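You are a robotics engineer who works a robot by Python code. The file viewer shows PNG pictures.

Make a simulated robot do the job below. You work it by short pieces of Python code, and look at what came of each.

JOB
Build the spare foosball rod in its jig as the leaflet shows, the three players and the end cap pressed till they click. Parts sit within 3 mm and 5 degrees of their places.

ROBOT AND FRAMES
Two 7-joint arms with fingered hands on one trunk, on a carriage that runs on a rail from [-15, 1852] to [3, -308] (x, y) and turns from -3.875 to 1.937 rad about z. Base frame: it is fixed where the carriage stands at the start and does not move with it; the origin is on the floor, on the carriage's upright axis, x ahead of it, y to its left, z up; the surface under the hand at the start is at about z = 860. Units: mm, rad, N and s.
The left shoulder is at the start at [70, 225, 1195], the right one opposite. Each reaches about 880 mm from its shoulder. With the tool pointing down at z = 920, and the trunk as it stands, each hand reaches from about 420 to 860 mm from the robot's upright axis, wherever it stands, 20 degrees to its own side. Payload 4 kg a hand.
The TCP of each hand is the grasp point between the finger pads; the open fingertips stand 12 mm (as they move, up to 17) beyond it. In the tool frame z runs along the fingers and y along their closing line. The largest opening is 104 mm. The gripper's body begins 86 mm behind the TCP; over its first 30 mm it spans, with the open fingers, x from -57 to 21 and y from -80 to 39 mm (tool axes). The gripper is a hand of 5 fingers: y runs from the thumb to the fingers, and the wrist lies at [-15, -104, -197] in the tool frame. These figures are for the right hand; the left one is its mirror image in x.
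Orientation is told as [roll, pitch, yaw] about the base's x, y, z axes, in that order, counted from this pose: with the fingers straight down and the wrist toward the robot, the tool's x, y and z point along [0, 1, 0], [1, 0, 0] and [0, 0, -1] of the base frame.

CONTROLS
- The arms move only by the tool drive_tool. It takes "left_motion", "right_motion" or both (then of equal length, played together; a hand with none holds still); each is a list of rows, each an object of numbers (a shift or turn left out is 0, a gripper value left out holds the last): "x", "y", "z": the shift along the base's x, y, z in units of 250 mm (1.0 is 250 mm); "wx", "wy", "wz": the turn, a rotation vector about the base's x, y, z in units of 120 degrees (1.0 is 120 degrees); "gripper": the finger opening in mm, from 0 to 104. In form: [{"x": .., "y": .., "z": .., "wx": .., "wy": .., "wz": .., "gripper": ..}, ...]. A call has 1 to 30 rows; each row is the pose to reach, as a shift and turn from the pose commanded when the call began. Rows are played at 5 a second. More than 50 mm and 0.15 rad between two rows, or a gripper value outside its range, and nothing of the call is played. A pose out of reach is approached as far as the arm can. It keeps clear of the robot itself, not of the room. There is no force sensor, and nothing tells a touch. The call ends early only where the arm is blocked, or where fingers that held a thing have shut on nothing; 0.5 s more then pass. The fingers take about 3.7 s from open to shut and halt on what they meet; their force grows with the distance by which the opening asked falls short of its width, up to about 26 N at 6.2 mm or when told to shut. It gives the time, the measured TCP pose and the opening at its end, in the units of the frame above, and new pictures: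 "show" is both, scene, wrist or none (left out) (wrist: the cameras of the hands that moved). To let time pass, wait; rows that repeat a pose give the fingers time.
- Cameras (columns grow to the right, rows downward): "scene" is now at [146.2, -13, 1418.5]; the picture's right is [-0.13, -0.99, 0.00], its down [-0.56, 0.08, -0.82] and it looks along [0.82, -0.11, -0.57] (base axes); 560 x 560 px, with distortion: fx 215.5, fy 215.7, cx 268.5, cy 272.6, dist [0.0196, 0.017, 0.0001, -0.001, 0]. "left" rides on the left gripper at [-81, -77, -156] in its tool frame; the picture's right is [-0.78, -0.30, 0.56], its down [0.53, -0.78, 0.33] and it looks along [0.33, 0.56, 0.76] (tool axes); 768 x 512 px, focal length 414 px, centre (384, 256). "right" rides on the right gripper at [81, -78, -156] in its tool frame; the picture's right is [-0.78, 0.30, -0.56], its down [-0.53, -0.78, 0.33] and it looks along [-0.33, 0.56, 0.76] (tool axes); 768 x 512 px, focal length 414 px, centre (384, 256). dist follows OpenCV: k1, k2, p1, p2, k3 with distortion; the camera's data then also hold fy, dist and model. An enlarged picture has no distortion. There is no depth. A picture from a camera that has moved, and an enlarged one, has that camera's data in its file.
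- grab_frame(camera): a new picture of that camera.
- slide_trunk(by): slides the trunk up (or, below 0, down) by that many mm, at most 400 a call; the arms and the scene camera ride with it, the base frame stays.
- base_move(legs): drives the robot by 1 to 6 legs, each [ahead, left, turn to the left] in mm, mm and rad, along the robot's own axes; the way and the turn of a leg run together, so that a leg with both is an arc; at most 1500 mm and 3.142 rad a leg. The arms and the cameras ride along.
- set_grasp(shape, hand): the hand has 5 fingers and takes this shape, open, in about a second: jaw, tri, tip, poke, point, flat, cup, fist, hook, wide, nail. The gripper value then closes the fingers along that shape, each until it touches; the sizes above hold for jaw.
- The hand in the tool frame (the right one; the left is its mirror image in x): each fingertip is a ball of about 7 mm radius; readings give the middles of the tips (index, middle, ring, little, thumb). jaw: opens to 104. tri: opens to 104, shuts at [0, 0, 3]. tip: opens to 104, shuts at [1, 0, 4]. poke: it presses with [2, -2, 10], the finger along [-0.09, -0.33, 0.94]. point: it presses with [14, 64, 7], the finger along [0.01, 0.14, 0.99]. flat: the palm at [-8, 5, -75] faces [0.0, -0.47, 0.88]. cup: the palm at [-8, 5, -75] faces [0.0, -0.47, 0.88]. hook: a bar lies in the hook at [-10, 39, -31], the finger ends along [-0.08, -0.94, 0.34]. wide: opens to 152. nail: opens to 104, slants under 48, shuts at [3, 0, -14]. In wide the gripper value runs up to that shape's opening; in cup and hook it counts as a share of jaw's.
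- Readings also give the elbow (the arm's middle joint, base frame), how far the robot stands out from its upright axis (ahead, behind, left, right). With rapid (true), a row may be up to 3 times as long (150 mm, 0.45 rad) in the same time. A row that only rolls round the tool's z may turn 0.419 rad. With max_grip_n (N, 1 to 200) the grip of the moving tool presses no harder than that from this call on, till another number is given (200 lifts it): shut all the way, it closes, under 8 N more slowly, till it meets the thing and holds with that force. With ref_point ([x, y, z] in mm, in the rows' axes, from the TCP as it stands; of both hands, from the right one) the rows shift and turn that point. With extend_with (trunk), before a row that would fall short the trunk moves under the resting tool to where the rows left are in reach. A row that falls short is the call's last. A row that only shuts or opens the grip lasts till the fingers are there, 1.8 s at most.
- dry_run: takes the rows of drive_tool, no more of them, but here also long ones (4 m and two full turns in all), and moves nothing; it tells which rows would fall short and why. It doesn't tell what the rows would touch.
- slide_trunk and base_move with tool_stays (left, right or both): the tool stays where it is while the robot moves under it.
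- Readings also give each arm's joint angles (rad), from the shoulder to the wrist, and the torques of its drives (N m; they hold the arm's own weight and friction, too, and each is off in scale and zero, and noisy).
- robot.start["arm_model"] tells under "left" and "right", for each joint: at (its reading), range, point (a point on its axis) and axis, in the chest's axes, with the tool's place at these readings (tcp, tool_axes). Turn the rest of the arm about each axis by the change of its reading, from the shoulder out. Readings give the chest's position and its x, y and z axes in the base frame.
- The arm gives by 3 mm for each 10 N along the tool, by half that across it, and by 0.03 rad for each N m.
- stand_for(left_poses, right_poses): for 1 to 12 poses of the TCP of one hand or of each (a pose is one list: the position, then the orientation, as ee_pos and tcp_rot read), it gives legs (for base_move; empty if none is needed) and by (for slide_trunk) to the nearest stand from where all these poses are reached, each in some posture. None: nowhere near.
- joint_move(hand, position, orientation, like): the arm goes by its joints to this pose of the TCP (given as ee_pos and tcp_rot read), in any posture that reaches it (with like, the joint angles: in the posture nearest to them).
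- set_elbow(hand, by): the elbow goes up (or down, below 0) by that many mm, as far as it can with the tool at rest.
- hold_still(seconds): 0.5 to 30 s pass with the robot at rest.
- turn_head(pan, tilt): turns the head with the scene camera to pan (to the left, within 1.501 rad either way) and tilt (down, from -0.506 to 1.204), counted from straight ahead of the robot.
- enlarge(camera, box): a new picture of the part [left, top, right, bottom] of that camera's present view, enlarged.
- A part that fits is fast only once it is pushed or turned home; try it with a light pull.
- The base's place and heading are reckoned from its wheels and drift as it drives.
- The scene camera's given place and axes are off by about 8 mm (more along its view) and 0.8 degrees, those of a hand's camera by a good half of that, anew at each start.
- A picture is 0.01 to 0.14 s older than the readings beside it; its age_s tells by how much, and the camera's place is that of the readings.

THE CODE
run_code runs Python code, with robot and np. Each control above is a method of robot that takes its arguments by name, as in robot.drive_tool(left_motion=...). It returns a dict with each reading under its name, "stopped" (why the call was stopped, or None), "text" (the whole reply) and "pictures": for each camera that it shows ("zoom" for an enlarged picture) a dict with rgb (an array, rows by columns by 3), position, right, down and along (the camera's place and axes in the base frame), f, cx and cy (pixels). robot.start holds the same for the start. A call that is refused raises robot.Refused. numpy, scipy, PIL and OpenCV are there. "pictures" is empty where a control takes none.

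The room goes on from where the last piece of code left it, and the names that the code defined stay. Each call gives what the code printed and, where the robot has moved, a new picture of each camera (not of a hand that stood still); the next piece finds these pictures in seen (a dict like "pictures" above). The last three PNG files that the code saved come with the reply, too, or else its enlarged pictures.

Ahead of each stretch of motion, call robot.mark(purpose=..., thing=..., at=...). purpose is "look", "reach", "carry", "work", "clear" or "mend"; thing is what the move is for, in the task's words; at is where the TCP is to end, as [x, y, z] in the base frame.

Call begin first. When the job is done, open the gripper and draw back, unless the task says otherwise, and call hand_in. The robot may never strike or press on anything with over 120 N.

Request:
begin()

```text
The code runs in /workdir/runs/start0.
t: 0.0
left_ee_pos: [632.4, 60.9, 1121.0]
left_tcp_rot: [-0.001, 0.001, 0.001]
left_grip_width: 103.5
left_shape: jaw
left_fingertips: [[-6.1, 58.3, 2.8], [10.2, 58.8, 4.1], [28.2, 60.1, -0.1], [42.7, 57.2, -18.9], [0.4, -58.1, 2.5]]
left_joint angles: [1.29, 0.218, -0.761, 1.56, 0.602, -1.883, 0.782]
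left_joint torques: [20.06, 0.02, 5.52, 5.08, -0.28, 0.3, 0.01]
left_elbow: [397.5, 285.9, 1114.0]
right_ee_pos: [468.4, -414.0, 1181.4]
right_tcp_rot: [-0.002, -0.001, -0.001]
right_grip_width: 103.5
right_shape: jaw
right_fingertips: [[5.3, 58.2, 3.8], [-11.3, 59.6, 3.5], [-27.9, 59.1, -0.4], [-43.0, 56.3, -18.9], [-0.5, -58.8, 2.2]]
right_joint angles: [0.983, 1.265, -0.234, 1.958, 1.344, -1.784, 0.45]
right_joint torques: [9.33, 9.72, 4.9, -0.85, -0.37, 1.11, -0.06]
right_elbow: [168.8, -548.3, 1151.5]
trunk travel left (down, up): [-690.0, 250.0]
robot x, y, heading: [4.2, -3.2, -0.001]
stands out: [708.0, 228.0, 2073.0, 623.0]
chest position: [-0.6, -0.4, 1194.8]
chest axes: [[1.0, 0.0, 0.0], [0.0, 1.0, 0.0], [0.0, 0.0, 1.0]]
head pan, tilt: [-0.134, 0.602]
at 0 s; pictures: scene, right, left
```

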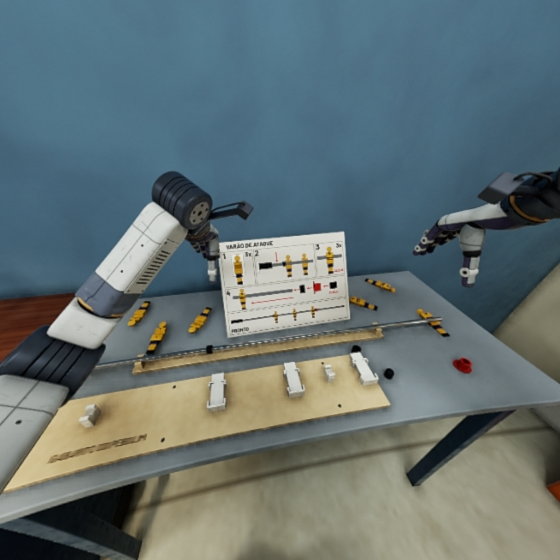

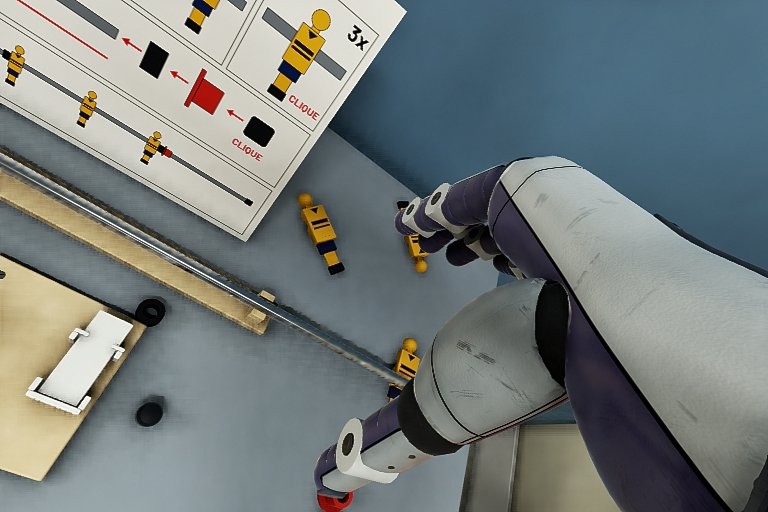

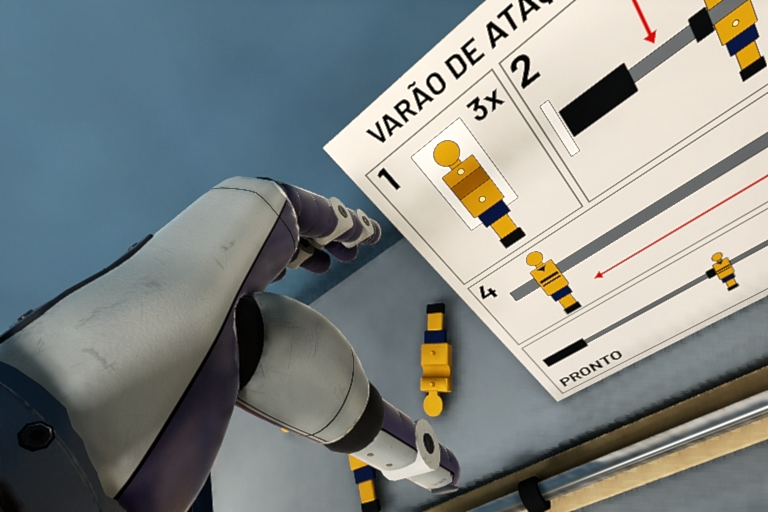

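```python
from PIL import Image
import cv2, json
def save(p,name,s=1):
    im=Image.fromarray(p['rgb'] if isinstance(p,dict) else p)
    if s!=1: im=im.resize((int(im.width*s),int(im.height*s)),Image.LANCZOS)
    im.save(name)
Z={}
def zoom(cam,box,name):
    r=robot.enlarge(camera=cam,box=box); p=r['pictures']['zoom']; Z[name]=p; save(p,name+'.png'); return p
p=zoom('scene',[210,220,360,350],'leaf')
print({k:v for k,v in p.items() if k!='rgb'},p['rgb'].shape)
zoom('scene',[100,280,240,420],'L1')
zoom('scene',[330,260,490,420],'R1')
print(robot.start.keys())
print(robot.start['arm_model'])
```

```text
{'position': array([ 146.2,  -13. , 1418.5]), 'right': array([-0.1338, -0.991 ,  0.    ]), 'down': array([-0.5609,  0.0757, -0.8244]), 'along': array([ 0.817 , -0.1103, -0.5659]), 'f': 806.8, 'cx': 218.3, 'cy': 233.8, 'age_s': 0.047} (560, 560, 3)
dict_keys(['stopped', 'text', 't', 'left_ee_pos', 'left_tcp_rot', 'left_grip_width', 'left_shape', 'left_fingertips', 'left_joint angles', 'left_joint torques', 'left_elbow', 'right_ee_pos', 'right_tcp_rot', 'right_grip_width', 'right_shape', 'right_fingertips', 'right_joint angles', 'right_joint torques', 'right_elbow', 'trunk travel left (down, up)', 'robot x, y, heading', 'stands out', 'chest position', 'chest axes', 'head pan, tilt', 'pictures', 'arm_model'])
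{'left': {'at': [1.28962, 0.21834, -0.76131, 1.5598, 0.60266, -1.88286, 0.78261], 'range': [[-1.15192, 2.96706], [-0.40143, 2.56563], [-2.56563, 2.56563], [0.03491, 2.51327], [-2.86234, 2.86234], [-2.00713, 2.00713], [-3.00197, 3.00197]], 'point': [[70.0, 155.0, 0.0], [70.0, 225.0, 0.0], [165.6, 247.1, -27.6], [395.8, 285.2, -79.0], [450.8, 220.9, -17.9], [527.9, 74.9, 123.7], [561.0, 74.9, 79.8]], 'axis': [[0.0, -1.0, 0.0], [0.2775, 0.0, 0.9607], [-0.9379, -0.2166, 0.2709], [-0.0408, -0.7067, -0.7063], [-0.3547, 0.6711, -0.651], [-0.5631, -0.7092, -0.4243], [-0.6014, -0.0004, 0.799]], 'slides': [False, False, False, False, False, False, False], 'tcp': [632.3, 60.0, -73.6], 'tool_axes': [[-0.0003, 1.0, 0.0003], [1.0, 0.0003, -0.0005], [-0.0005, 0.0003, -1.0]]}, 'right': {'at': [0.98192, 1.26519, -0.2344, 1.95896, 1.34338, -1.7832, 0.45047], 'range': [[-1.15192, 2.96706], [-0.40143, 2.56563], [-2.56563, 2.56563], [0.03491, 2.51327], [-2.86234, 2.86234], [-2.00713, 2.00713], [-3.00197, 3.00197]], 'point': [[70.0, -155.0, 0.0], [70.0, -225.0, 0.0], [95.5, -322.3, -17.0], [169.5, -547.9, -43.1], [238.6, -521.4, 30.5], [363.9, -428.8, 182.4], [397.0, -428.8, 138.4]], 'axis': [[0.0, -1.0, 0.0], [-0.5554, 0.0, -0.8316], [0.2502, -0.9537, -0.1671], [-0.6424, -0.2926, 0.7083], [0.5758, 0.4256, 0.698], [0.3479, -0.9002, 0.262], [0.6018, 0.0002, -0.7986]], 'slides': [False, False, False, False, False, False, False], 'tcp': [468.3, -413.7, -14.9], 'tool_axes': [[-0.0002, 1.0, 0.0001], [1.0, 0.0002, 0.0], [0.0, 0.0001, -1.0]]}}
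at 0 s; pictures: leaf.png, L1.png, R1.png
```

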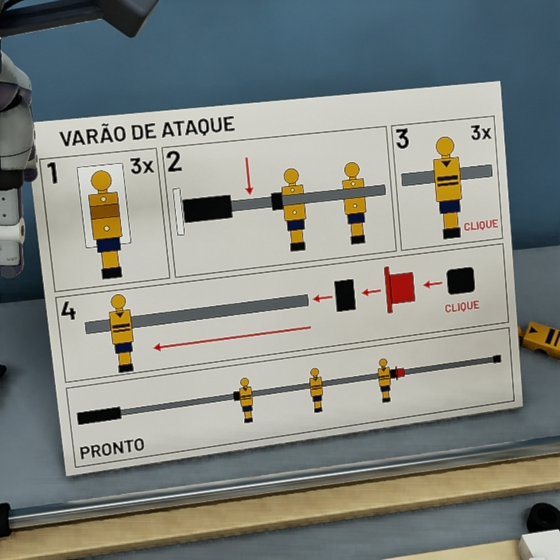

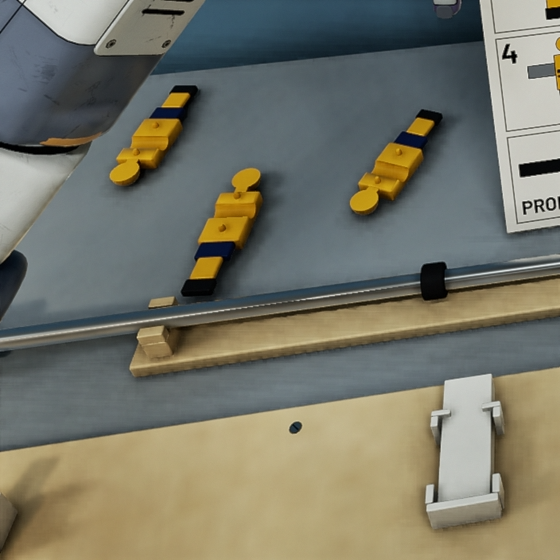

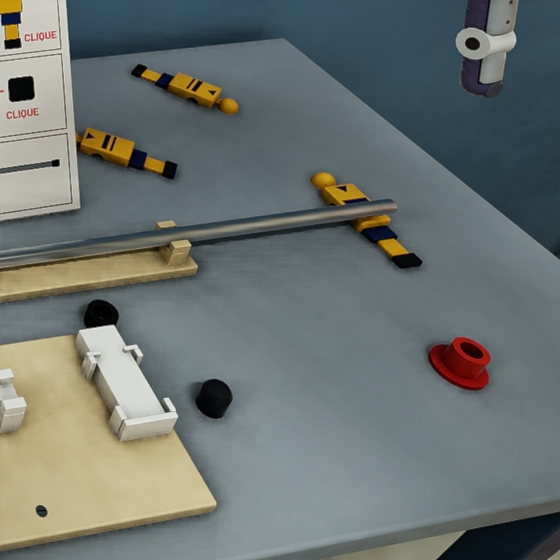

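```python
zoom('scene',[215,235,290,310],'leafA')
zoom('scene',[280,235,355,310],'leafB')
zoom('scene',[225,275,355,345],'leafC')
```

```text
at 0 s; pictures: leafA.png, leafB.png, leafC.png
```

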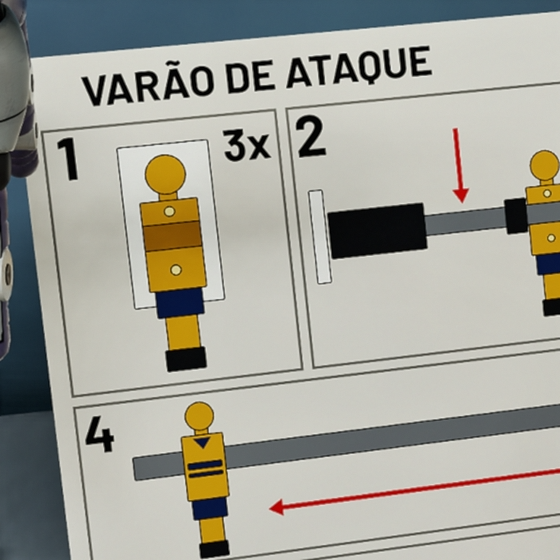

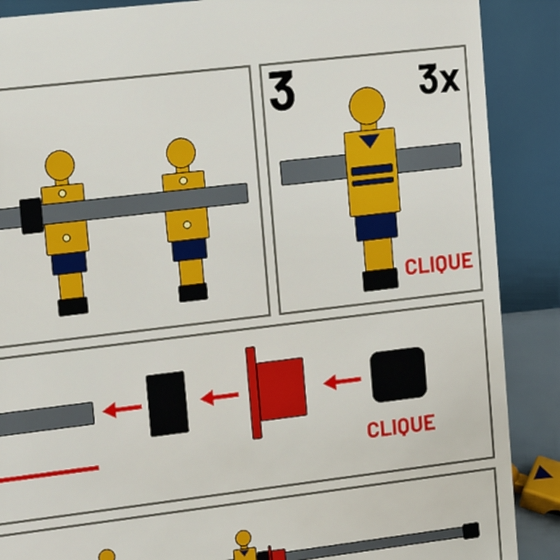

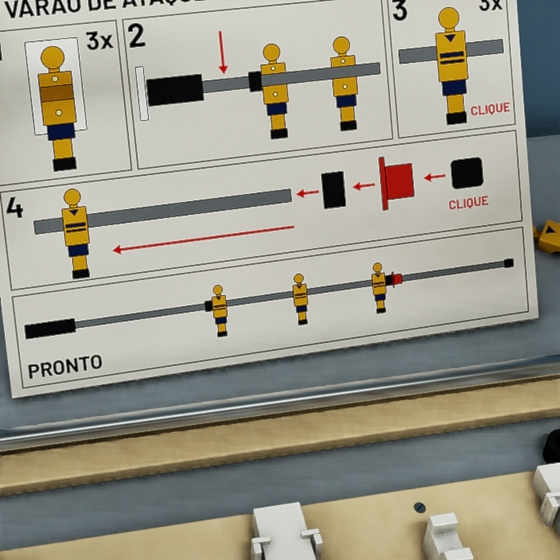

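```python
zoom('scene',[190,360,250,420],'n1')
zoom('scene',[275,345,345,415],'n2')
zoom('right',[0,260,200,460],'n3')
```

```text
at 0 s; pictures: n1.png, n2.png, n3.png
```

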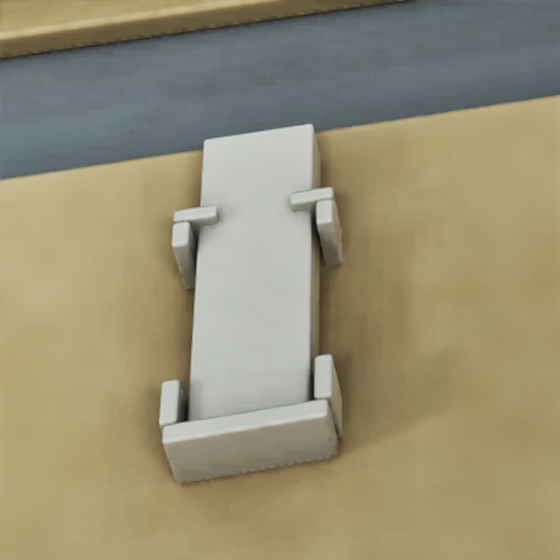

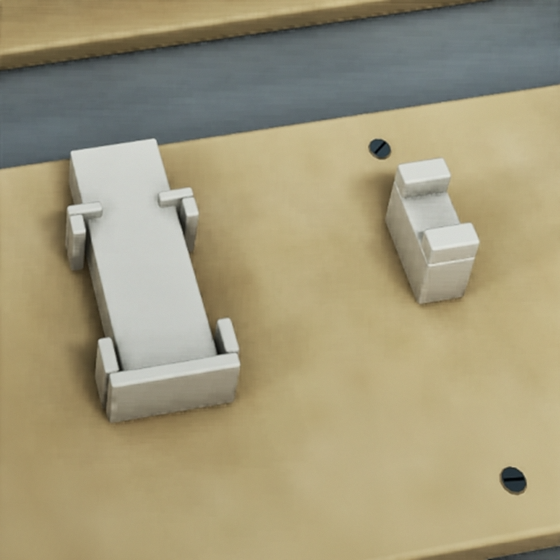

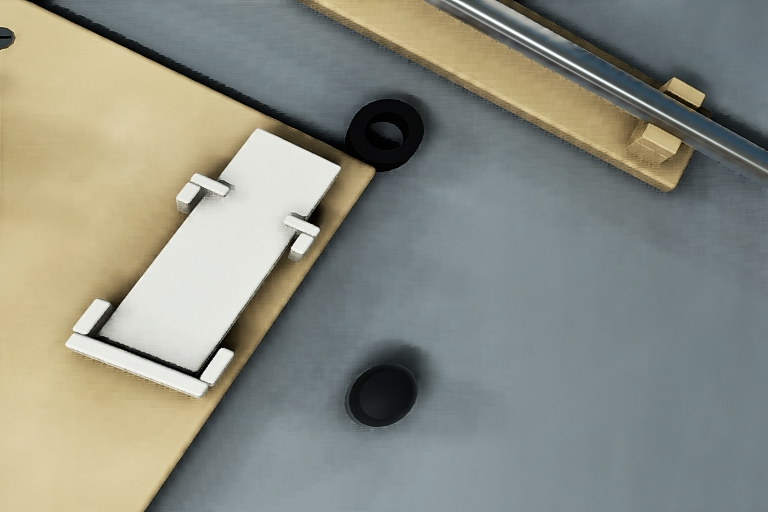

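```python
zoom('scene',[40,340,160,460],'n0')
zoom('left',[370,290,510,430],'h1')
zoom('right',[270,170,450,300],'h2')
```

```text
at 0 s; pictures: n0.png, h1.png, h2.png
```

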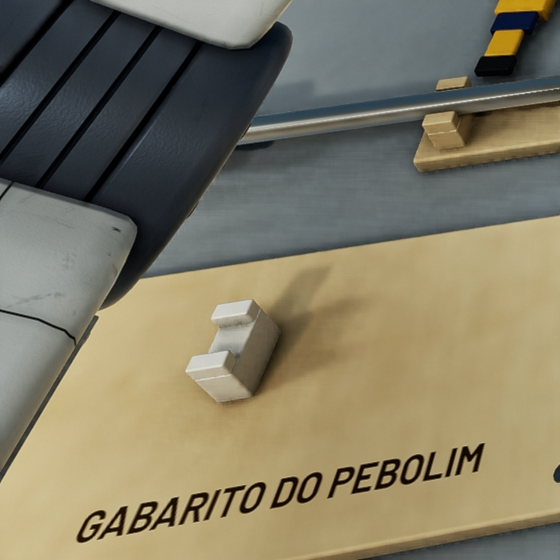

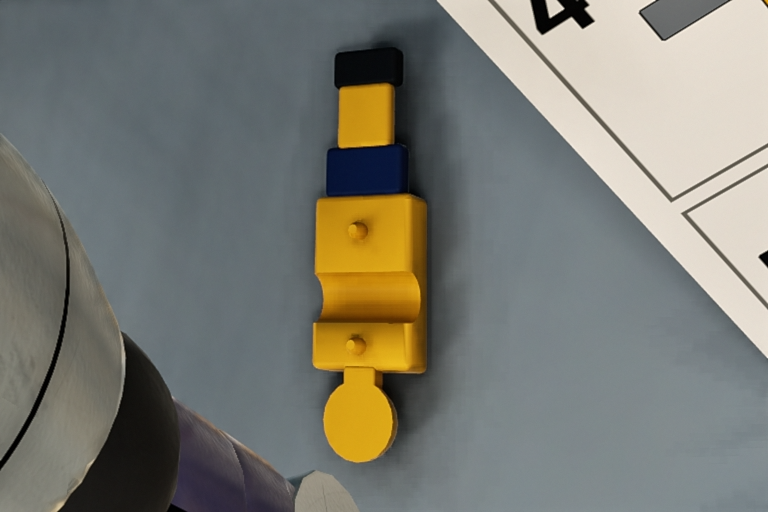

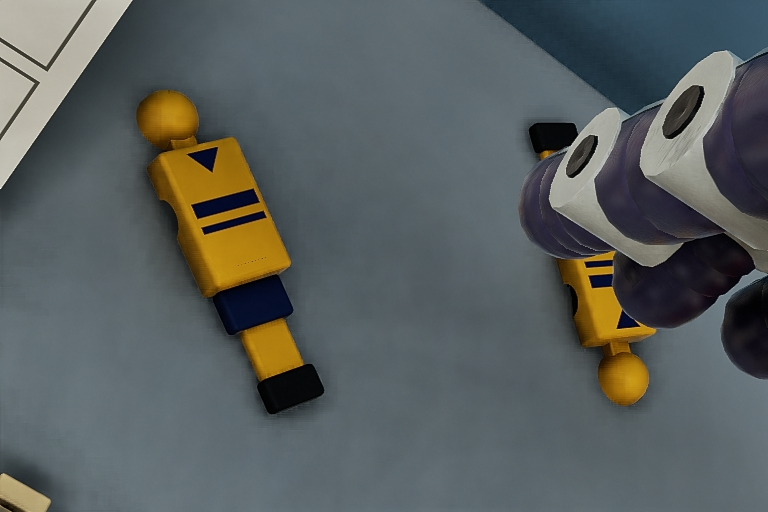

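```python
from scipy.spatial.transform import Rotation as Rot
from scipy.optimize import least_squares
np.set_printoptions(precision=3,suppress=True,linewidth=160)
def ray(p,u,v):
    if 'dist' in p and p['dist'] is not None:
        K=np.array([[p['f'],0,p['cx']],[0,p.get('fy',p['f']),p['cy']],[0,0,1]])
        xy=cv2.undistortPoints(np.array([[[u,v]]],float),K,np.array(p['dist'],float))[0,0]
    else: xy=[(u-p['cx'])/p['f'],(v-p['cy'])/p['f']]
    d=np.array(p['along'])+xy[0]*np.array(p['right'])+xy[1]*np.array(p['down'])
    return np.array(p['position'],float),d/np.linalg.norm(d)
def onz(p,u,v,z):
    o,d=ray(p,u,v); return o+d*(z-o[2])/d[2]
def proj(p,X):
    X=np.asarray(X,float); D=X-np.array(p['position'])
    a=D@np.array(p['along']); x=D@np.array(p['right'])/a; y=D@np.array(p['down'])/a
    if 'dist' in p and p['dist'] is not None:
        k1,k2,p1,p2,k3=p['dist']; r2=x*x+y*y; s=1+k1*r2+k2*r2*r2+k3*r2**3
        x,y=x*s+2*p1*x*y+p2*(r2+2*x*x), y*s+p1*(r2+2*y*y)+2*p2*x*y
    return np.stack([x*p['f']+p['cx'],y*p.get('fy',p['f'])+p['cy']],-1)
def tri(*obs):
    A=np.zeros((3,3));b=np.zeros(3);R=[]
    for p,u,v in obs:
        o,d=ray(p,u,v);M=np.eye(3)-np.outer(d,d);A+=M;b+=M@o;R.append((o,M))
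    X=np.linalg.solve(A,b); return X,[round(float(np.linalg.norm(M@(X-o))),1) for o,M in R]
def ortho(p,x0,x1,y0,y1,z,s=2,grid=50):
    # up = +x, left = +y
    xs=x1-(np.arange(int((x1-x0)*s))+.5)/s; ys=y1-(np.arange(int((y1-y0)*s))+.5)/s
    X,Y=np.meshgrid(xs,ys,indexing='ij'); uv=proj(p,np.stack([X,Y,np.full_like(X,z)],-1)).astype(np.float32)
    im=cv2.remap(p['rgb'],uv[...,0],uv[...,1],cv2.INTER_CUBIC).copy()
    if grid:
        ov=im.copy()
        for x in range(int(np.ceil(x0/grid))*grid,int(x1),grid):
            cv2.line(ov,(0,int((x1-x)*s)),(im.shape[1],int((x1-x)*s)),(0,255,0),1)
        for y in range(int(np.ceil(y0/grid))*grid,int(y1),grid):
            cv2.line(ov,(int((y1-y)*s),0),(int((y1-y)*s),im.shape[0]),(0,255,0),1)
        im=cv2.addWeighted(ov,.35,im,.65,0)
        for x in range(int(np.ceil(x0/grid))*grid,int(x1),grid):
            cv2.putText(im,str(x),(0,int((x1-x)*s)-2),0,.4,(255,255,255),1)
        for y in range(int(np.ceil(y0/grid))*grid,int(y1),grid):
            cv2.putText(im,str(y),(int((y1-y)*s)+1,10),0,.4,(255,255,255),1)
    return im
S0=robot.start['pictures']
print({k:v for k,v in S0['scene'].items() if k!='rgb'})
print({k:v for k,v in S0['right'].items() if k!='rgb'})
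print({k:v for k,v in S0['left'].items() if k!='rgb'})
save(ortho(S0['scene'],200,950,-700,800,860,1,100),'o1.png')
save(ortho(S0['right'],300,900,-700,-100,860,1.5,100),'o2.png')
zoom('scene',[335,335,405,405],'n3s')
```

```text
{'position': array([ 146.2,  -13. , 1418.5]), 'right': array([-0.134, -0.991,  0.   ]), 'down': array([-0.561,  0.076, -0.824]), 'along': array([ 0.817, -0.11 , -0.566]), 'f': 215.5, 'cx': 268.5, 'cy': 272.6, 'fy': 215.7, 'dist': array([ 0.02 ,  0.017,  0.   , -0.001,  0.   ]), 'model': 'radial', 'age_s': 0.047}
{'position': array([ 389.7, -333.1, 1335.9]), 'right': array([ 0.297, -0.776,  0.556]), 'down': array([-0.778, -0.534, -0.33 ]), 'along': array([ 0.554, -0.335, -0.762]), 'f': 413.8, 'cx': 384.0, 'cy': 256.0, 'age_s': 0.028}
{'position': array([ 555.3,  -22. , 1277.2]), 'right': array([-0.297, -0.776, -0.557]), 'down': array([-0.777,  0.535, -0.331]), 'along': array([ 0.554,  0.335, -0.762]), 'f': 413.8, 'cx': 384.0, 'cy': 256.0, 'age_s': 0.019}
at 0 s; pictures: o1.png, o2.png, n3s.png
```

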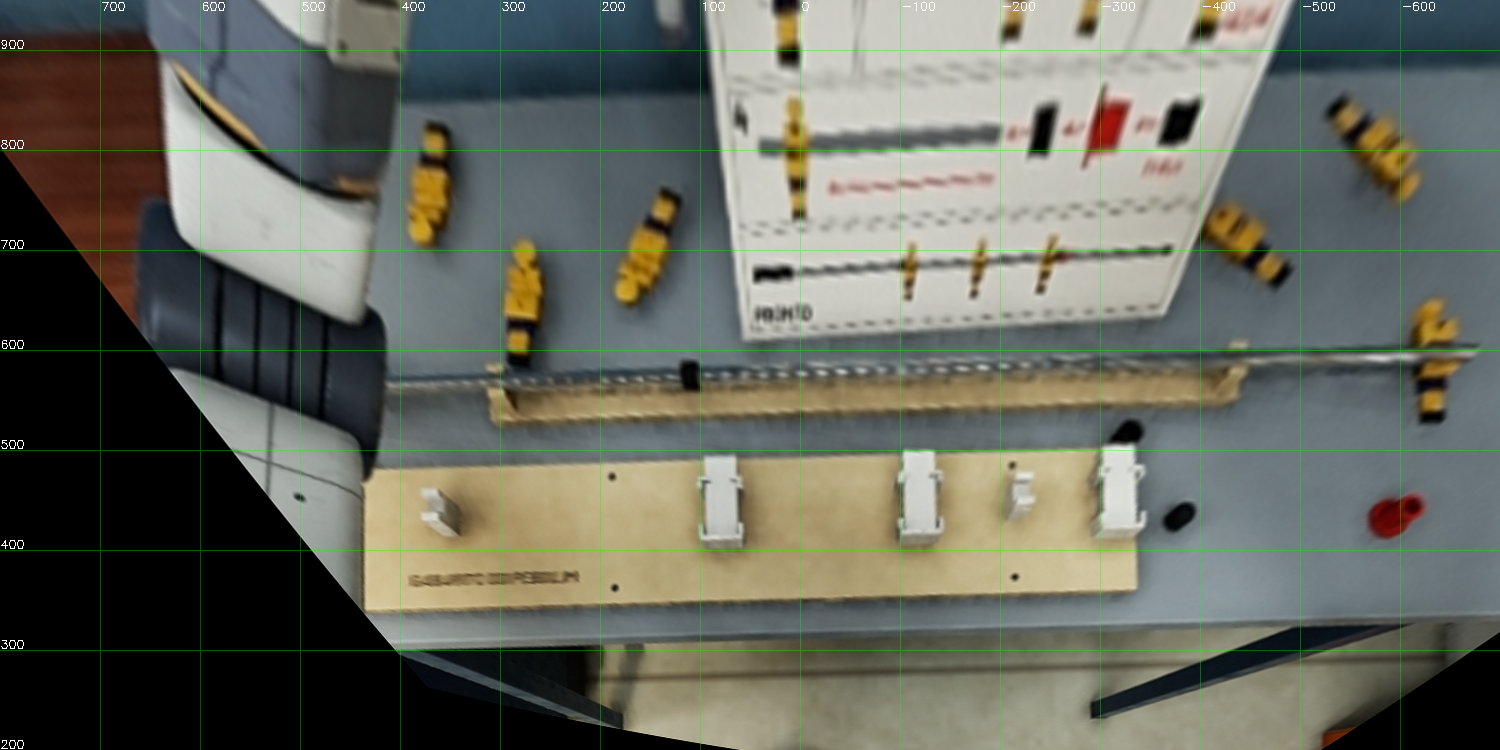

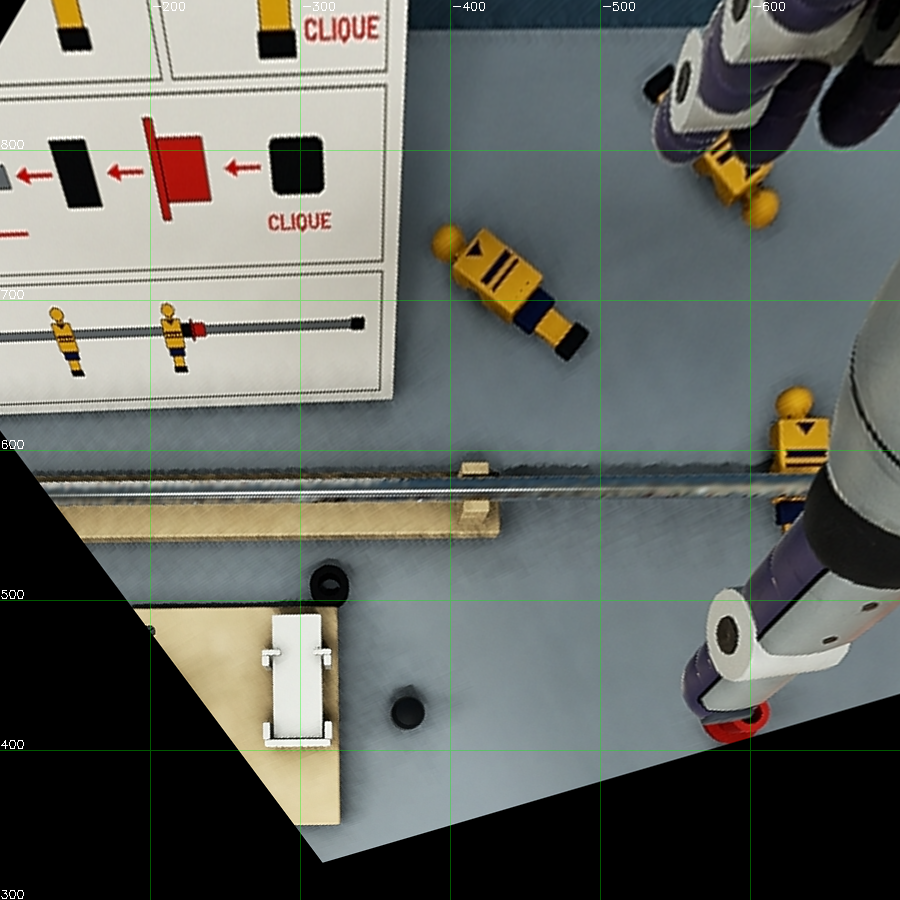

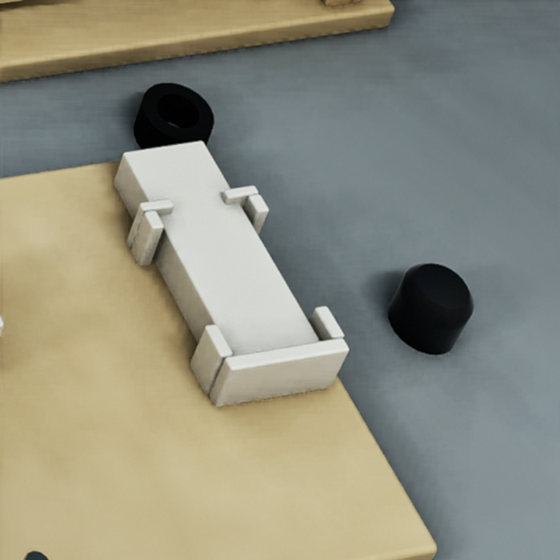

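```python
L=Z['leaf']
print('TL',tri((L,32,122),(S0['left'],324,148)))
print('TR',tri((L,500,82),(S0['right'],406,11)))
print('BL',tri((L,66,476),(S0['left'],559,401)))
print('BR',tri((L,522,406),(S0['right'],245,241)))
a,b=Z['n3s'],Z['n3']
print('nest far L',tri((a,124,153),(b,257,128)))
print('nest far R',tri((a,203,141),(b,341,167)))
print('wall near L',tri((a,231,367),(b,66,345)))
print('wall near R',tri((a,348,348),(b,202,397)))
print('cap top',tri((a,437,292),(b,384,394)))
print('ring top',tri((a,177,109),(b,384,135)))
print('board corner',tri((a,436,545),(S0['right'],41,480)))
print('rod cradle',tri((Z['R1'],166,225),(b,686,89)))
print('foot F1',tri((Z['R1'],171,168),(Z['h2'],293,387)))
print('peg C1',tri((Z['L1'],398,151),(Z['h1'],355,230)))
print('peg C2',tri((Z['L1'],378,179),(Z['h1'],353,345)))
print('head C',tri((Z['L1'],363,201),(Z['h1'],358,422)))
zoom('scene',[435,340,490,395],'bear')
zoom('scene',[0,300,130,520],'farleft')
zoom('right',[20,300,140,420],'n3b')
```

```text
TL (array([ 773.951,   61.195, 1113.381]), [1.4, 1.4])
TR (array([ 789.326, -356.872, 1122.146]), [4.8, 4.8])
BL (array([615.29 ,  54.217, 851.728]), [2.1, 2.1])
BR (array([ 630.748, -361.369,  864.715]), [1.5, 1.5])
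nest far L (array([ 481.859, -286.137,  893.364]), [0.8, 0.8])
nest far R (array([ 482.787, -315.779,  892.867]), [0.6, 0.6])
wall near L (array([ 401.398, -282.352,  900.203]), [0.1, 0.1])
wall near R (array([ 402.352, -322.014,  899.02 ]), [0.7, 0.7])
cap top (array([ 423.774, -370.296,  883.643]), [0.7, 0.7])
ring top (array([ 503.498, -320.392,  880.577]), [0.5, 0.5])
board corner (array([ 353.183, -326.611,  879.246]), [0.5, 0.5])
rod cradle (array([ 574.31 , -411.459,  893.701]), [0.8, 0.8])
foot F1 (array([ 670.854, -481.669,  863.083]), [0.1, 0.1])
peg C1 (array([712.725, 150.879, 856.76 ]), [0.9, 0.9])
peg C2 (array([681.468, 164.013, 857.853]), [0.2, 0.2])
head C (array([662.179, 173.652, 853.865]), [0.7, 0.7])
at 0 s; pictures: bear.png, farleft.png, n3b.png
```

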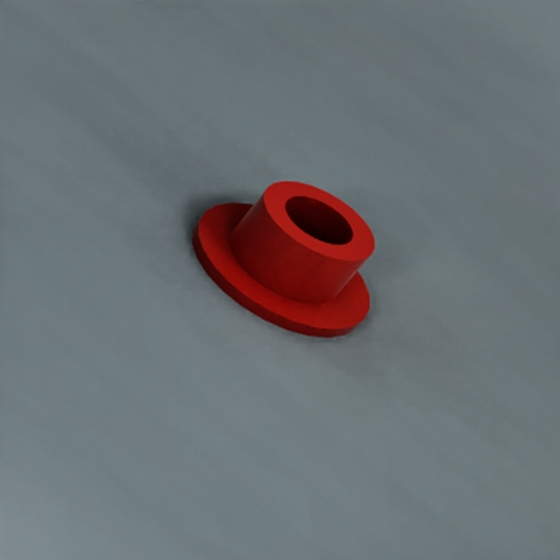

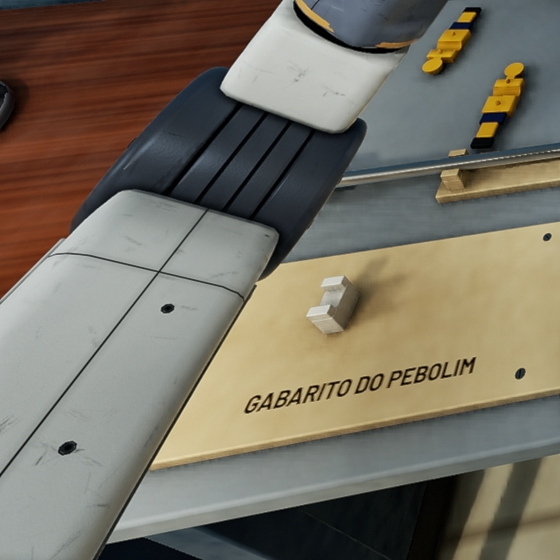

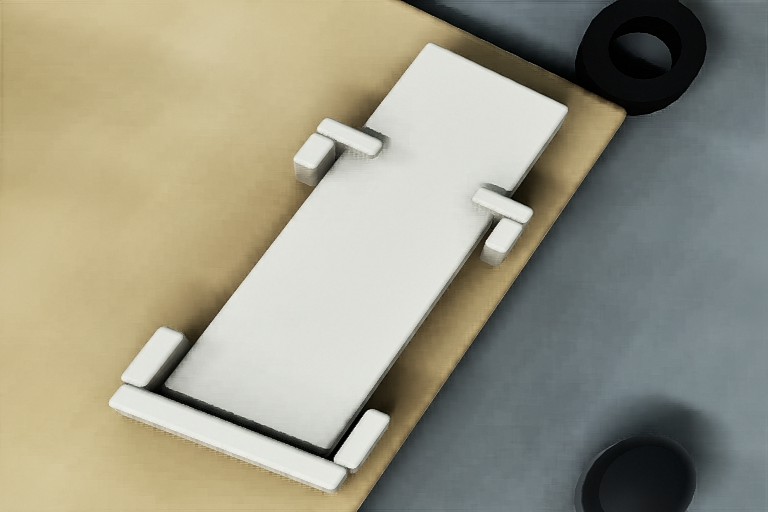

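```python
AM=robot.start['arm_model']
R0=np.array([[0,1,0],[1,0,0],[0,0,-1.]]).T   # columns: tool axes
def Rtool(rpy): return Rot.from_euler('xyz',rpy).as_matrix()@R0
def rpy_of(R): return Rot.from_matrix(R@R0.T).as_euler('xyz')
def Rz(d): return Rot.from_euler('z',d,degrees=True).as_matrix()
def Rx(d): return Rot.from_euler('x',d,degrees=True).as_matrix()
def Ry(d): return Rot.from_euler('y',d,degrees=True).as_matrix()
def rod_(a,t):
    K=np.array([[0,-a[2],a[1]],[a[2],0,-a[0]],[-a[1],a[0],0]]);return np.eye(3)+np.sin(t)*K+(1-np.cos(t))*K@K
for h in AM:
    for k in ['at','range','point','axis','tcp','tool_axes']: AM[h][k]=np.array(AM[h][k],float)
    AM[h]['axis']/=np.linalg.norm(AM[h]['axis'],axis=1)[:,None]
def fk(h,q,full=False):
    m=AM[h];R=np.eye(3);t=np.zeros(3);P=[];A=[]
    for i in range(7):
        P.append(R@m['point'][i]+t);A.append(R@m['axis'][i])
        Ri=rod_(m['axis'][i],q[i]-m['at'][i]);ti=m['point'][i]-Ri@m['point'][i]
        t=R@ti+t;R=R@Ri
    p=R@m['tcp']+t;Rt=R@m['tool_axes'].T
    return (p,Rt,np.array(P),np.array(A)) if full else (p,Rt)
def ik(h,p,R,q0,chest=(0,0,1195),head=0,it=80,mar=0.03):
    C=Rz(head);p=C.T@(np.array(p,float)-np.array(chest));R=C.T@R
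    q=np.array(q0,float);lo,hi=AM[h]['range'].T;mid=(lo+hi)/2
    for k in range(it):
        pp,RR,P,A=fk(h,q,True)
        e=np.r_[(p-pp)/300,Rot.from_matrix(R@RR.T).as_rotvec()]
        J=np.vstack([np.cross(A,pp-P).T/300,A.T])
        w=np.ones(7)
        for _ in range(3):
            Jw=J*w;Jp=(Jw.T@np.linalg.inv(Jw@Jw.T+1e-3*np.eye(6)))*w[:,None]
            g=-0.08*((q-mid)/((hi-lo)/2))**5*(k<it-15)
            dq=Jp@e+(np.eye(7)-Jp@J)@(g*w)
            bad=((q+dq<lo+mar)|(q+dq>hi-mar))&(w>0)&((q<=lo+mar+1e-6)|(q>=hi-mar-1e-6))
            if not bad.any():break
            w[bad]=0
        n=np.abs(dq).max()
        if n>.3:dq*=.3/n
        q=np.clip(q+dq,lo+mar,hi-mar)
    pp,RR,P,A=fk(h,q,True)
    err=np.linalg.norm(p-pp)+200*np.linalg.norm(Rot.from_matrix(R@RR.T).as_rotvec())
    return q,err,min((q-lo).min(),(hi-q).min()),C@P[3]+chest,C@P[5]+chest
for cz in (1195,1300,1400):
  for cy in (0,-150):
    print('chest',cy,cz)
    for nm,p,yaw in [('B',(655,275,868),-93),('C',(690,158,868),66),('A',(750,368,868),82),('n1',(415,75,900),-89),('n2',(422,-112,900),-89),('n3',(430,-300,900),-89)]:
        q,e,m,el,wr=ik('left',p,Rz(yaw)@R0,AM['left']['at'],(0,cy,cz))
        print('  ',nm,q,round(e,1),round(m,2),el.round())
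```

```text
chest 0 1195
   B [ 1.148  0.491 -0.857  0.654  1.601 -1.573 -1.596] 0.0 0.43 [ 355.  372. 1081.]
   C [ 1.063  0.128 -0.951  0.994  0.206 -1.81   1.691] 0.0 0.2 [ 372.  252. 1040.]
   A [ 1.308  0.124 -0.752  0.184  0.106 -1.381  1.539] 3.9 0.15 [ 401.  254. 1121.]
   n1 [ 0.786  0.743 -0.939  2.062  1.389 -1.272 -0.488] 0.0 0.45 [ 263.  443. 1019.]
   n2 [ 0.987  0.253 -1.207  1.792  1.168 -1.222 -0.201] 0.0 0.65 [ 353.  292. 1017.]
   n3 [ 1.165 -0.27  -1.384  1.182  1.209 -1.044 -0.19 ] 0.0 0.13 [ 368.  115. 1071.]
chest -150 1195
   B [ 1.343  0.477 -0.688  0.065  1.33  -1.719 -2.075] 31.6 0.03 [ 373.  220. 1141.]
   C [ 0.99   0.414 -0.839  1.132  0.238 -1.714  1.522] 0.0 0.29 [ 342.  198. 1032.]
   A [ 1.23   0.393 -0.664  0.365  0.103 -1.331  1.356] 36.2 0.33 [ 376.  194. 1103.]
   n1 [ 0.532  1.07  -0.614  2.018  1.665 -1.309 -0.888] 0.0 0.5 [ 172.  368. 1054.]
   n2 [ 0.842  0.643 -1.005  2.014  1.337 -1.268 -0.423] 0.0 0.5 [ 288.  265. 1015.]
   n3 [ 1.025  0.148 -1.242  1.678  1.161 -1.196 -0.193] 0.0 0.55 [ 363.  107. 1025.]
chest 0 1300
   B [ 1.203  0.23  -0.749  0.065  1.451 -1.453 -2.025] 38.6 0.03 [ 387.  289. 1193.]
   C [ 0.958  0.032 -0.923  0.734  0.089 -1.558  1.731] 0.0 0.43 [ 355.  220. 1114.]
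   A [ 1.094  0.183 -0.759  0.365  0.078 -1.34   1.645] 38.4 0.33 [ 376.  273. 1158.]
   n1 [ 0.6    0.705 -0.987  1.91   1.26  -1.126 -0.668] 0.0 0.6 [ 232.  433. 1084.]
   n2 [ 0.791  0.241 -1.234  1.648  1.044 -1.091 -0.371] 0.0 0.64 [ 313.  288. 1069.]
   n3 [ 0.964 -0.302 -1.404  1.007  1.111 -0.921 -0.358] 0.0 0.1 [ 334.  105. 1121.]
chest -150 1300
   B [ 1.185  0.456 -0.691  0.069  1.379 -1.587 -2.153] 60.0 0.03 [ 364.  213. 1197.]
   C [ 0.874  0.313 -0.794  0.908  0.11  -1.48   1.557] 0.0 0.53 [ 330.  166. 1100.]
   A [ 1.081  0.381 -0.67   0.365  0.088 -1.203  1.451] 65.6 0.33 [ 360.  190. 1163.]
   n1 [ 0.396  0.994 -0.707  1.869  1.55  -1.157 -1.061] 0.0 0.64 [ 160.  353. 1125.]
   n2 [ 0.653  0.611 -1.044  1.865  1.211 -1.126 -0.602] 0.0 0.65 [ 253.  256. 1077.]
   n3 [ 0.834  0.136 -1.269  1.533  1.044 -1.066 -0.358] 0.0 0.54 [ 325.  102. 1076.]
chest 0 1400
   B [ 1.038  0.231 -0.801  0.065  1.53  -1.333 -2.072] 51.0 0.03 [ 365.  289. 1242.]
   C [ 0.922 -0.093 -0.92   0.365  0.012 -1.253  1.803] 18.4 0.31 [ 346.  178. 1206.]
   A [ 1.056  0.088 -0.734  0.065  0.019 -0.993  1.747] 74.0 0.03 [ 373.  241. 1246.]
   n1 [ 0.511  0.638 -1.066  1.677  1.235 -0.953 -0.86 ] 0.0 0.84 [ 217.  413. 1157.]
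   n2 [ 0.675  0.197 -1.278  1.413  1.027 -0.91  -0.559] 0.0 0.6 [ 285.  273. 1140.]
   n3 [ 0.887 -0.371 -1.571  0.71   1.3   -0.68  -0.581] 6.3 0.03 [ 310.   83. 1204.]
chest -150 1400
   B [ 1.03   0.428 -0.66   0.065  1.442 -1.332 -2.236] 91.7 0.03 [ 348.  205. 1252.]
   C [ 0.91   0.125 -0.822  0.379  0.043 -1.106  1.626] 0.0 0.34 [ 346.  103. 1203.]
   A [ 1.045  0.286 -0.658  0.065  0.037 -0.841  1.579] 99.9 0.03 [ 363.  159. 1248.]
   n1 [ 0.35   0.885 -0.819  1.636  1.516 -1.021 -1.254] 0.0 0.88 [ 161.  329. 1192.]
   n2 [ 0.554  0.55  -1.111  1.632  1.187 -0.952 -0.794] 0.0 0.88 [ 235.  238. 1150.]
   n3 [ 0.715  0.089 -1.309  1.291  1.035 -0.888 -0.551] 0.0 0.49 [ 297.   86. 1146.]
at 0 s; pictures: none, as the robot has not moved
```

```python
import itertools,time
t0=time.time()
T=[('B-',(655,275,868),-93),('C-',(690,158,868),-114),('A+',(750,368,868),82),('n1+',(415,75,900),91),('n2-',(422,-112,900),-89),('n3-',(430,-300,900),-89),('n1-',(415,75,900),-89),('n2+',(422,-112,900),91),('n3+',(430,-300,900),91)]
print([t[0] for t in T])
for head in (0,-10,-20,-30):
  for cy in (0,60,120):
    for cz in (1195,1260,1330):
        out=[]
        for nm,p,yaw in T:
            q,e,m,el,wr=ik('left',p,Rz(yaw)@R0,AM['left']['at'],(0,cy,cz),head,it=50)
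            out.append('%5.2f'%m if e<1 else 'x%4.0f'%e)
        print(head,cy,cz,' '.join(out))
print(time.time()-t0)
```

```text
['B-', 'C-', 'A+', 'n1+', 'n2-', 'n3-', 'n1-', 'n2+', 'n3+']
0 0 1195  0.42 x  29 x   4 x  59  0.63  0.12  0.45 x  35 x 169
0 0 1260  0.38 x  45 x  25 x  51  0.64  0.11  0.53 x  27 x 170
0 0 1330 x  19 x  68 x  50 x  30  0.63  0.08  0.66 x   4 x 198
0 60 1195  0.47 x  30 x   2 x   4  0.48 x  69  0.50 x  57 x 229
0 60 1260  0.55 x  45 x  24 x  55  0.48 x  73  0.58 x  52 x 248
0 60 1330 x  42 x  69 x  48 x  34  0.47 x  92  0.71 x  52 x 238
0 120 1195  0.53 x  40 x   9 x  20  0.32 x 188  0.57 x 107 x 295
0 120 1260  0.60 x  55 x  28 x  50  0.32 x 153  0.65 x 105 x 291
0 120 1330  0.09 x  78 x  52 x  29  0.31 x 150  0.78 x 126 x 295
-10 0 1195  0.44  0.31  0.36 x  84  0.57  0.33  0.32 x  22 x 109
-10 0 1260  0.51 x   9  0.52 x  74  0.65  0.33  0.40 x  60 x 113
-10 0 1330  0.48 x  33 x  10 x  52  0.77  0.30  0.54 x  38 x 126
-10 60 1195  0.50  0.36  0.29 x  27  0.67  0.15  0.35 x  39 x 165
-10 60 1260  0.57 x  36  0.46 x  83  0.67  0.14  0.44 x  35 x 173
-10 60 1330  0.65 x  32 x  50 x  61  0.67  0.09  0.57 x  11 x 178
-10 120 1195  0.55  0.33  0.24 x   9  0.51 x  48  0.43 x  56 x 232
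-10 120 1260  0.63 x  12  0.42 x  82  0.52 x  63  0.51 x  52 x 246
-10 120 1330  0.71 x  37 x  14 x  60  0.50 x  82  0.64 x  51 x 235
-20 0 1195  0.48  0.33  0.30 x 103  0.42  0.54  0.20 x  28 x  52
-20 0 1260  0.56  0.40  0.42 x  91  0.50  0.53  0.29 x  93 x  52
-20 0 1330  0.62  0.09  0.59 x  68  0.63  0.51  0.43 x  71 x  66
-20 60 1195  0.54  0.38  0.22 x  64  0.55  0.37  0.22 x  20 x 102
-20 60 1260  0.62  0.45  0.34 x 106  0.63  0.37  0.31 x  69 x 110
-20 60 1330  0.69  0.25  0.53 x  82  0.76  0.34  0.45 x  47 x 126
-20 120 1195  0.59  0.42  0.18 x  48  0.71  0.19  0.29 x  36 x 164
-20 120 1260  0.67  0.50  0.28 x 109  0.71  0.17  0.37 x  35 x 169
-20 120 1330  0.75  0.09  0.47 x  86  0.70  0.11  0.51 x  10 x 177
-30 0 1195  0.60  0.37  0.37 x 113  0.28  0.74  0.10 x  62 x  21
-30 0 1260  0.66  0.44  0.45 x  99  0.37  0.74  0.20 x 122 x  17
-30 0 1330  0.68  0.50  0.60 x  74  0.50  0.72  0.35 x  99 x   5
-30 60 1195  0.64  0.41  0.28 x  98  0.40  0.59  0.11 x  46 x  42
-30 60 1260  0.71  0.49  0.36 x 120  0.49  0.58  0.21 x 103 x  50
-30 60 1330  0.77  0.55  0.49 x  94  0.62  0.56  0.36 x  81 x  62
-30 120 1195  0.68  0.45  0.21 x  84  0.55  0.43  0.16 x  31 x 101
-30 120 1260  0.76  0.53  0.29 x 131  0.63  0.41  0.25 x  40 x 106
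-30 120 1330  0.83  0.60  0.41 x 105  0.76  0.38  0.40 x  47 x 118
4.007117748260498
at 0 s; pictures: none, as the robot has not moved
```

```python
a=ortho(Z['n3b'],390,495,-335,-270,899,8,10)
b=ortho(Z['h1'],635,770,105,195,873,6.2222,10)
c=ortho(Z['h2'],645,750,-495,-380,873,8,10)
h=min(a.shape[0],b.shape[0],c.shape[0])
save(np.hstack([a[:h],b[:h]]),'o1.png'); save(c,'o2.png')
```

```text
at 0 s; pictures: o1.png, o2.png
```

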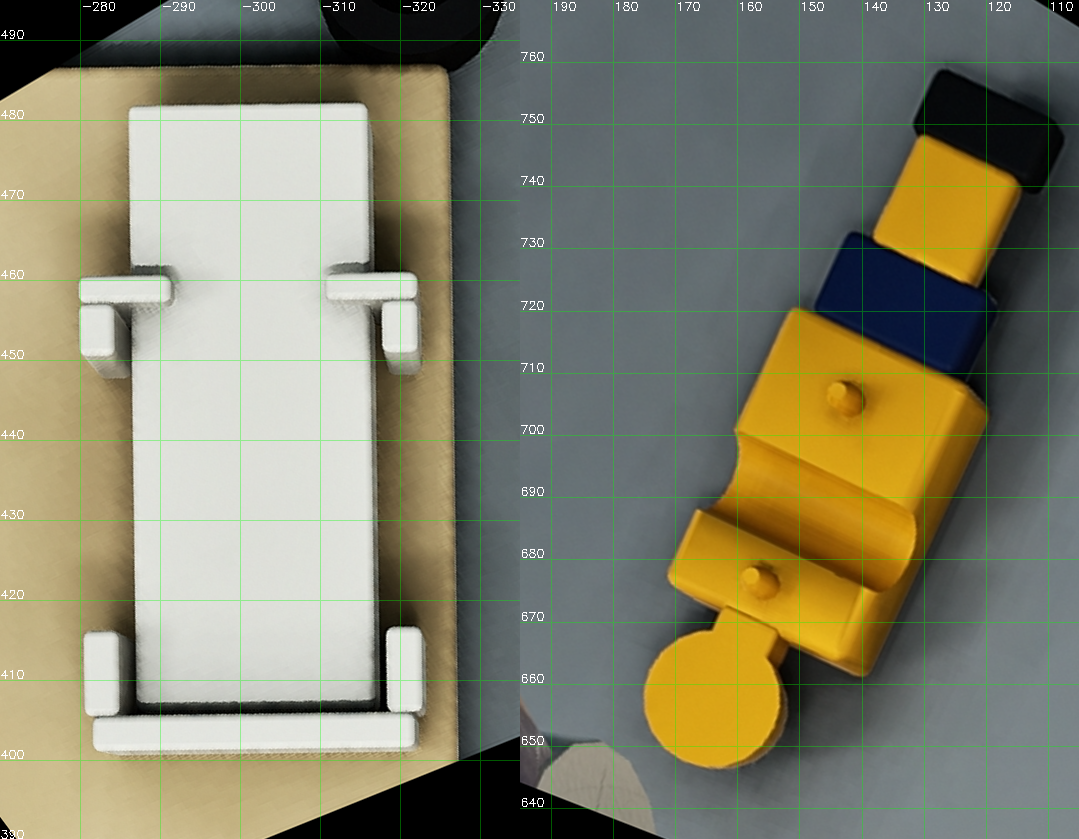

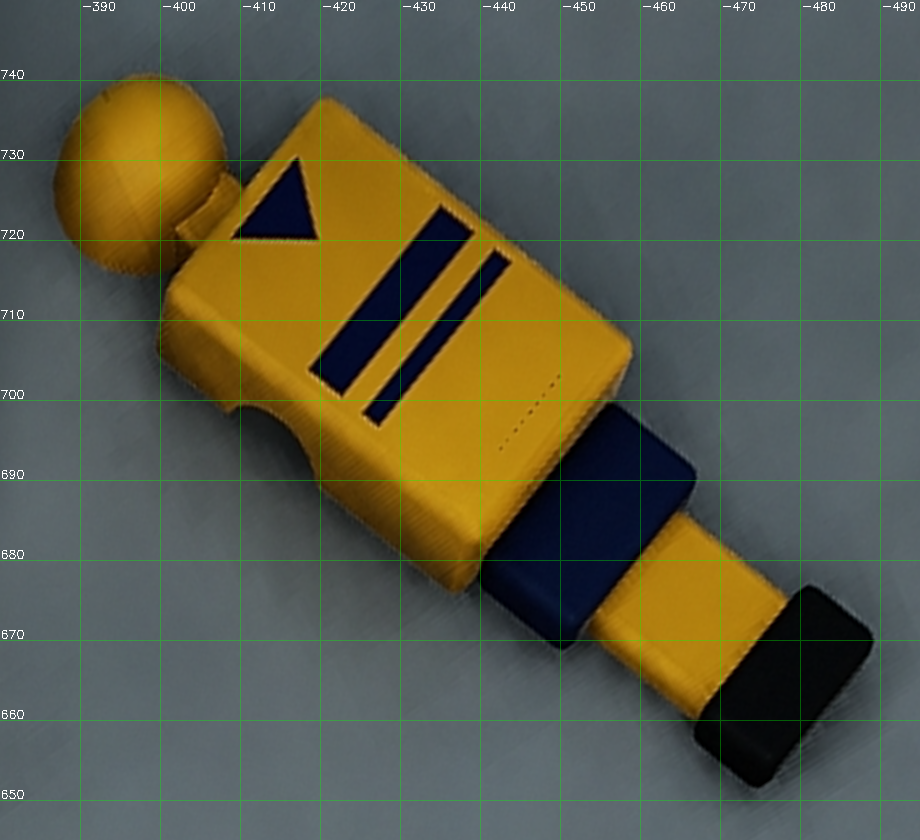

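```python
import pickle
def hires(cam,k=2,box=None):
    W,H=(560,560) if cam=='scene' else (768,512)
    if box is None: box=[0,0,W,H]
    tw,th=W/k,H/k
    nx=max(1,int(np.ceil((box[2]-box[0])/tw-1e-6)));ny=max(1,int(np.ceil((box[3]-box[1])/th-1e-6)))
    xs=np.linspace(box[0],max(box[0],box[2]-tw),nx);ys=np.linspace(box[1],max(box[1],box[3]-th),ny)
    tiles=[]
    for y in ys:
        for x in xs:
            x_=min(x,W-tw);y_=min(y,H-th)
            tiles.append(robot.enlarge(camera=cam,box=[int(round(x_)),int(round(y_)),int(round(x_+tw)),int(round(y_+th))])['pictures']['zoom'])
    f=float(np.mean([t['f'] for t in tiles]))
    ext=np.array([[(0-t['cx'])/t['f'],(0-t['cy'])/t['f'],(t['rgb'].shape[1]-t['cx'])/t['f'],(t['rgb'].shape[0]-t['cy'])/t['f']] for t in tiles])
    x0,y0=ext[:,0].min(),ext[:,1].min();x1,y1=ext[:,2].max(),ext[:,3].max()
    w,h=int(round((x1-x0)*f)),int(round((y1-y0)*f));cx,cy=-x0*f,-y0*f
    out=np.zeros((h,w,3),np.uint8)
    for t in tiles:
        s=t['f']/f;M=np.array([[s,0,t['cx']-cx*s],[0,s,t['cy']-cy*s]])
        im=cv2.warpAffine(t['rgb'],M,(w,h),flags=cv2.INTER_LINEAR|cv2.WARP_INVERSE_MAP,borderMode=cv2.BORDER_REPLICATE)
        m=cv2.warpAffine(np.ones(t['rgb'].shape[:2],np.uint8),M,(w,h),flags=cv2.INTER_NEAREST|cv2.WARP_INVERSE_MAP)>0
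        out[m]=im[m]
    p={k_:np.mean([t[k_] for t in tiles],0) for k_ in ('position','right','down','along')}
    p.update(rgb=out,f=f,cx=cx,cy=cy,cam=cam);return p
t0=time.time()
V={}
V['l0']=hires('left',2);V['r0']=hires('right',2);V['s0']=hires('scene',4,[20,225,500,485])
print(time.time()-t0)
for k in V: print(k,{a:b for a,b in V[k].items() if a!='rgb'},V[k]['rgb'].shape)
print({a:b for a,b in Z['h1'].items() if a!='rgb'})
print({a:b for a,b in Z['n3b'].items() if a!='rgb'})
save(V['s0'],'o1.png')
# pixel convention check: zoom vs. full picture
g0=cv2.cvtColor(S0['left']['rgb'],cv2.COLOR_RGB2GRAY).astype(np.float32);g1=cv2.resize(cv2.cvtColor(V['l0']['rgb'],cv2.COLOR_RGB2GRAY),(768,512),interpolation=cv2.INTER_AREA).astype(np.float32)
print(cv2.phaseCorrelate(g0[:250,390:],g1[:250,390:]))
```

```text
6.546619176864624
l0 {'position': array([ 555.3,  -22. , 1277.2]), 'right': array([-0.297, -0.776, -0.557]), 'down': array([-0.777,  0.535, -0.331]), 'along': array([ 0.554,  0.335, -0.762]), 'f': 827.7, 'cx': np.float64(768.0), 'cy': np.float64(512.0), 'cam': 'left'} (1024, 1536, 3)
r0 {'position': array([ 389.7, -333.1, 1335.9]), 'right': array([ 0.297, -0.776,  0.556]), 'down': array([-0.778, -0.534, -0.33 ]), 'along': array([ 0.554, -0.335, -0.762]), 'f': 827.7, 'cx': np.float64(768.0), 'cy': np.float64(512.0), 'cam': 'right'} (1024, 1536, 3)
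s0 {'position': array([ 146.2,  -13. , 1418.5]), 'right': array([-0.134, -0.991,  0.   ]), 'down': array([-0.561,  0.076, -0.824]), 'along': array([ 0.817, -0.11 , -0.566]), 'f': 875.8625, 'cx': np.float64(978.8579068767908), 'cy': np.float64(192.85974179759702), 'cam': 'scene'} (1038, 1899, 3)
{'position': array([ 555.3,  -22. , 1277.2]), 'right': array([-0.297, -0.776, -0.557]), 'down': array([-0.777,  0.535, -0.331]), 'along': array([ 0.554,  0.335, -0.762]), 'f': 1513.4, 'cx': 179.2, 'cy': -124.3, 'age_s': 0.019}
{'position': array([ 389.7, -333.1, 1335.9]), 'right': array([ 0.297, -0.776,  0.556]), 'down': array([-0.778, -0.534, -0.33 ]), 'along': array([ 0.554, -0.335, -0.762]), 'f': 1765.7, 'cx': 1638.4, 'cy': -187.7, 'age_s': 0.028}
((0.011603386522693881, -0.0003271300963660906), 1.0360325085322062)
at 0 s; pictures: o1.png
```

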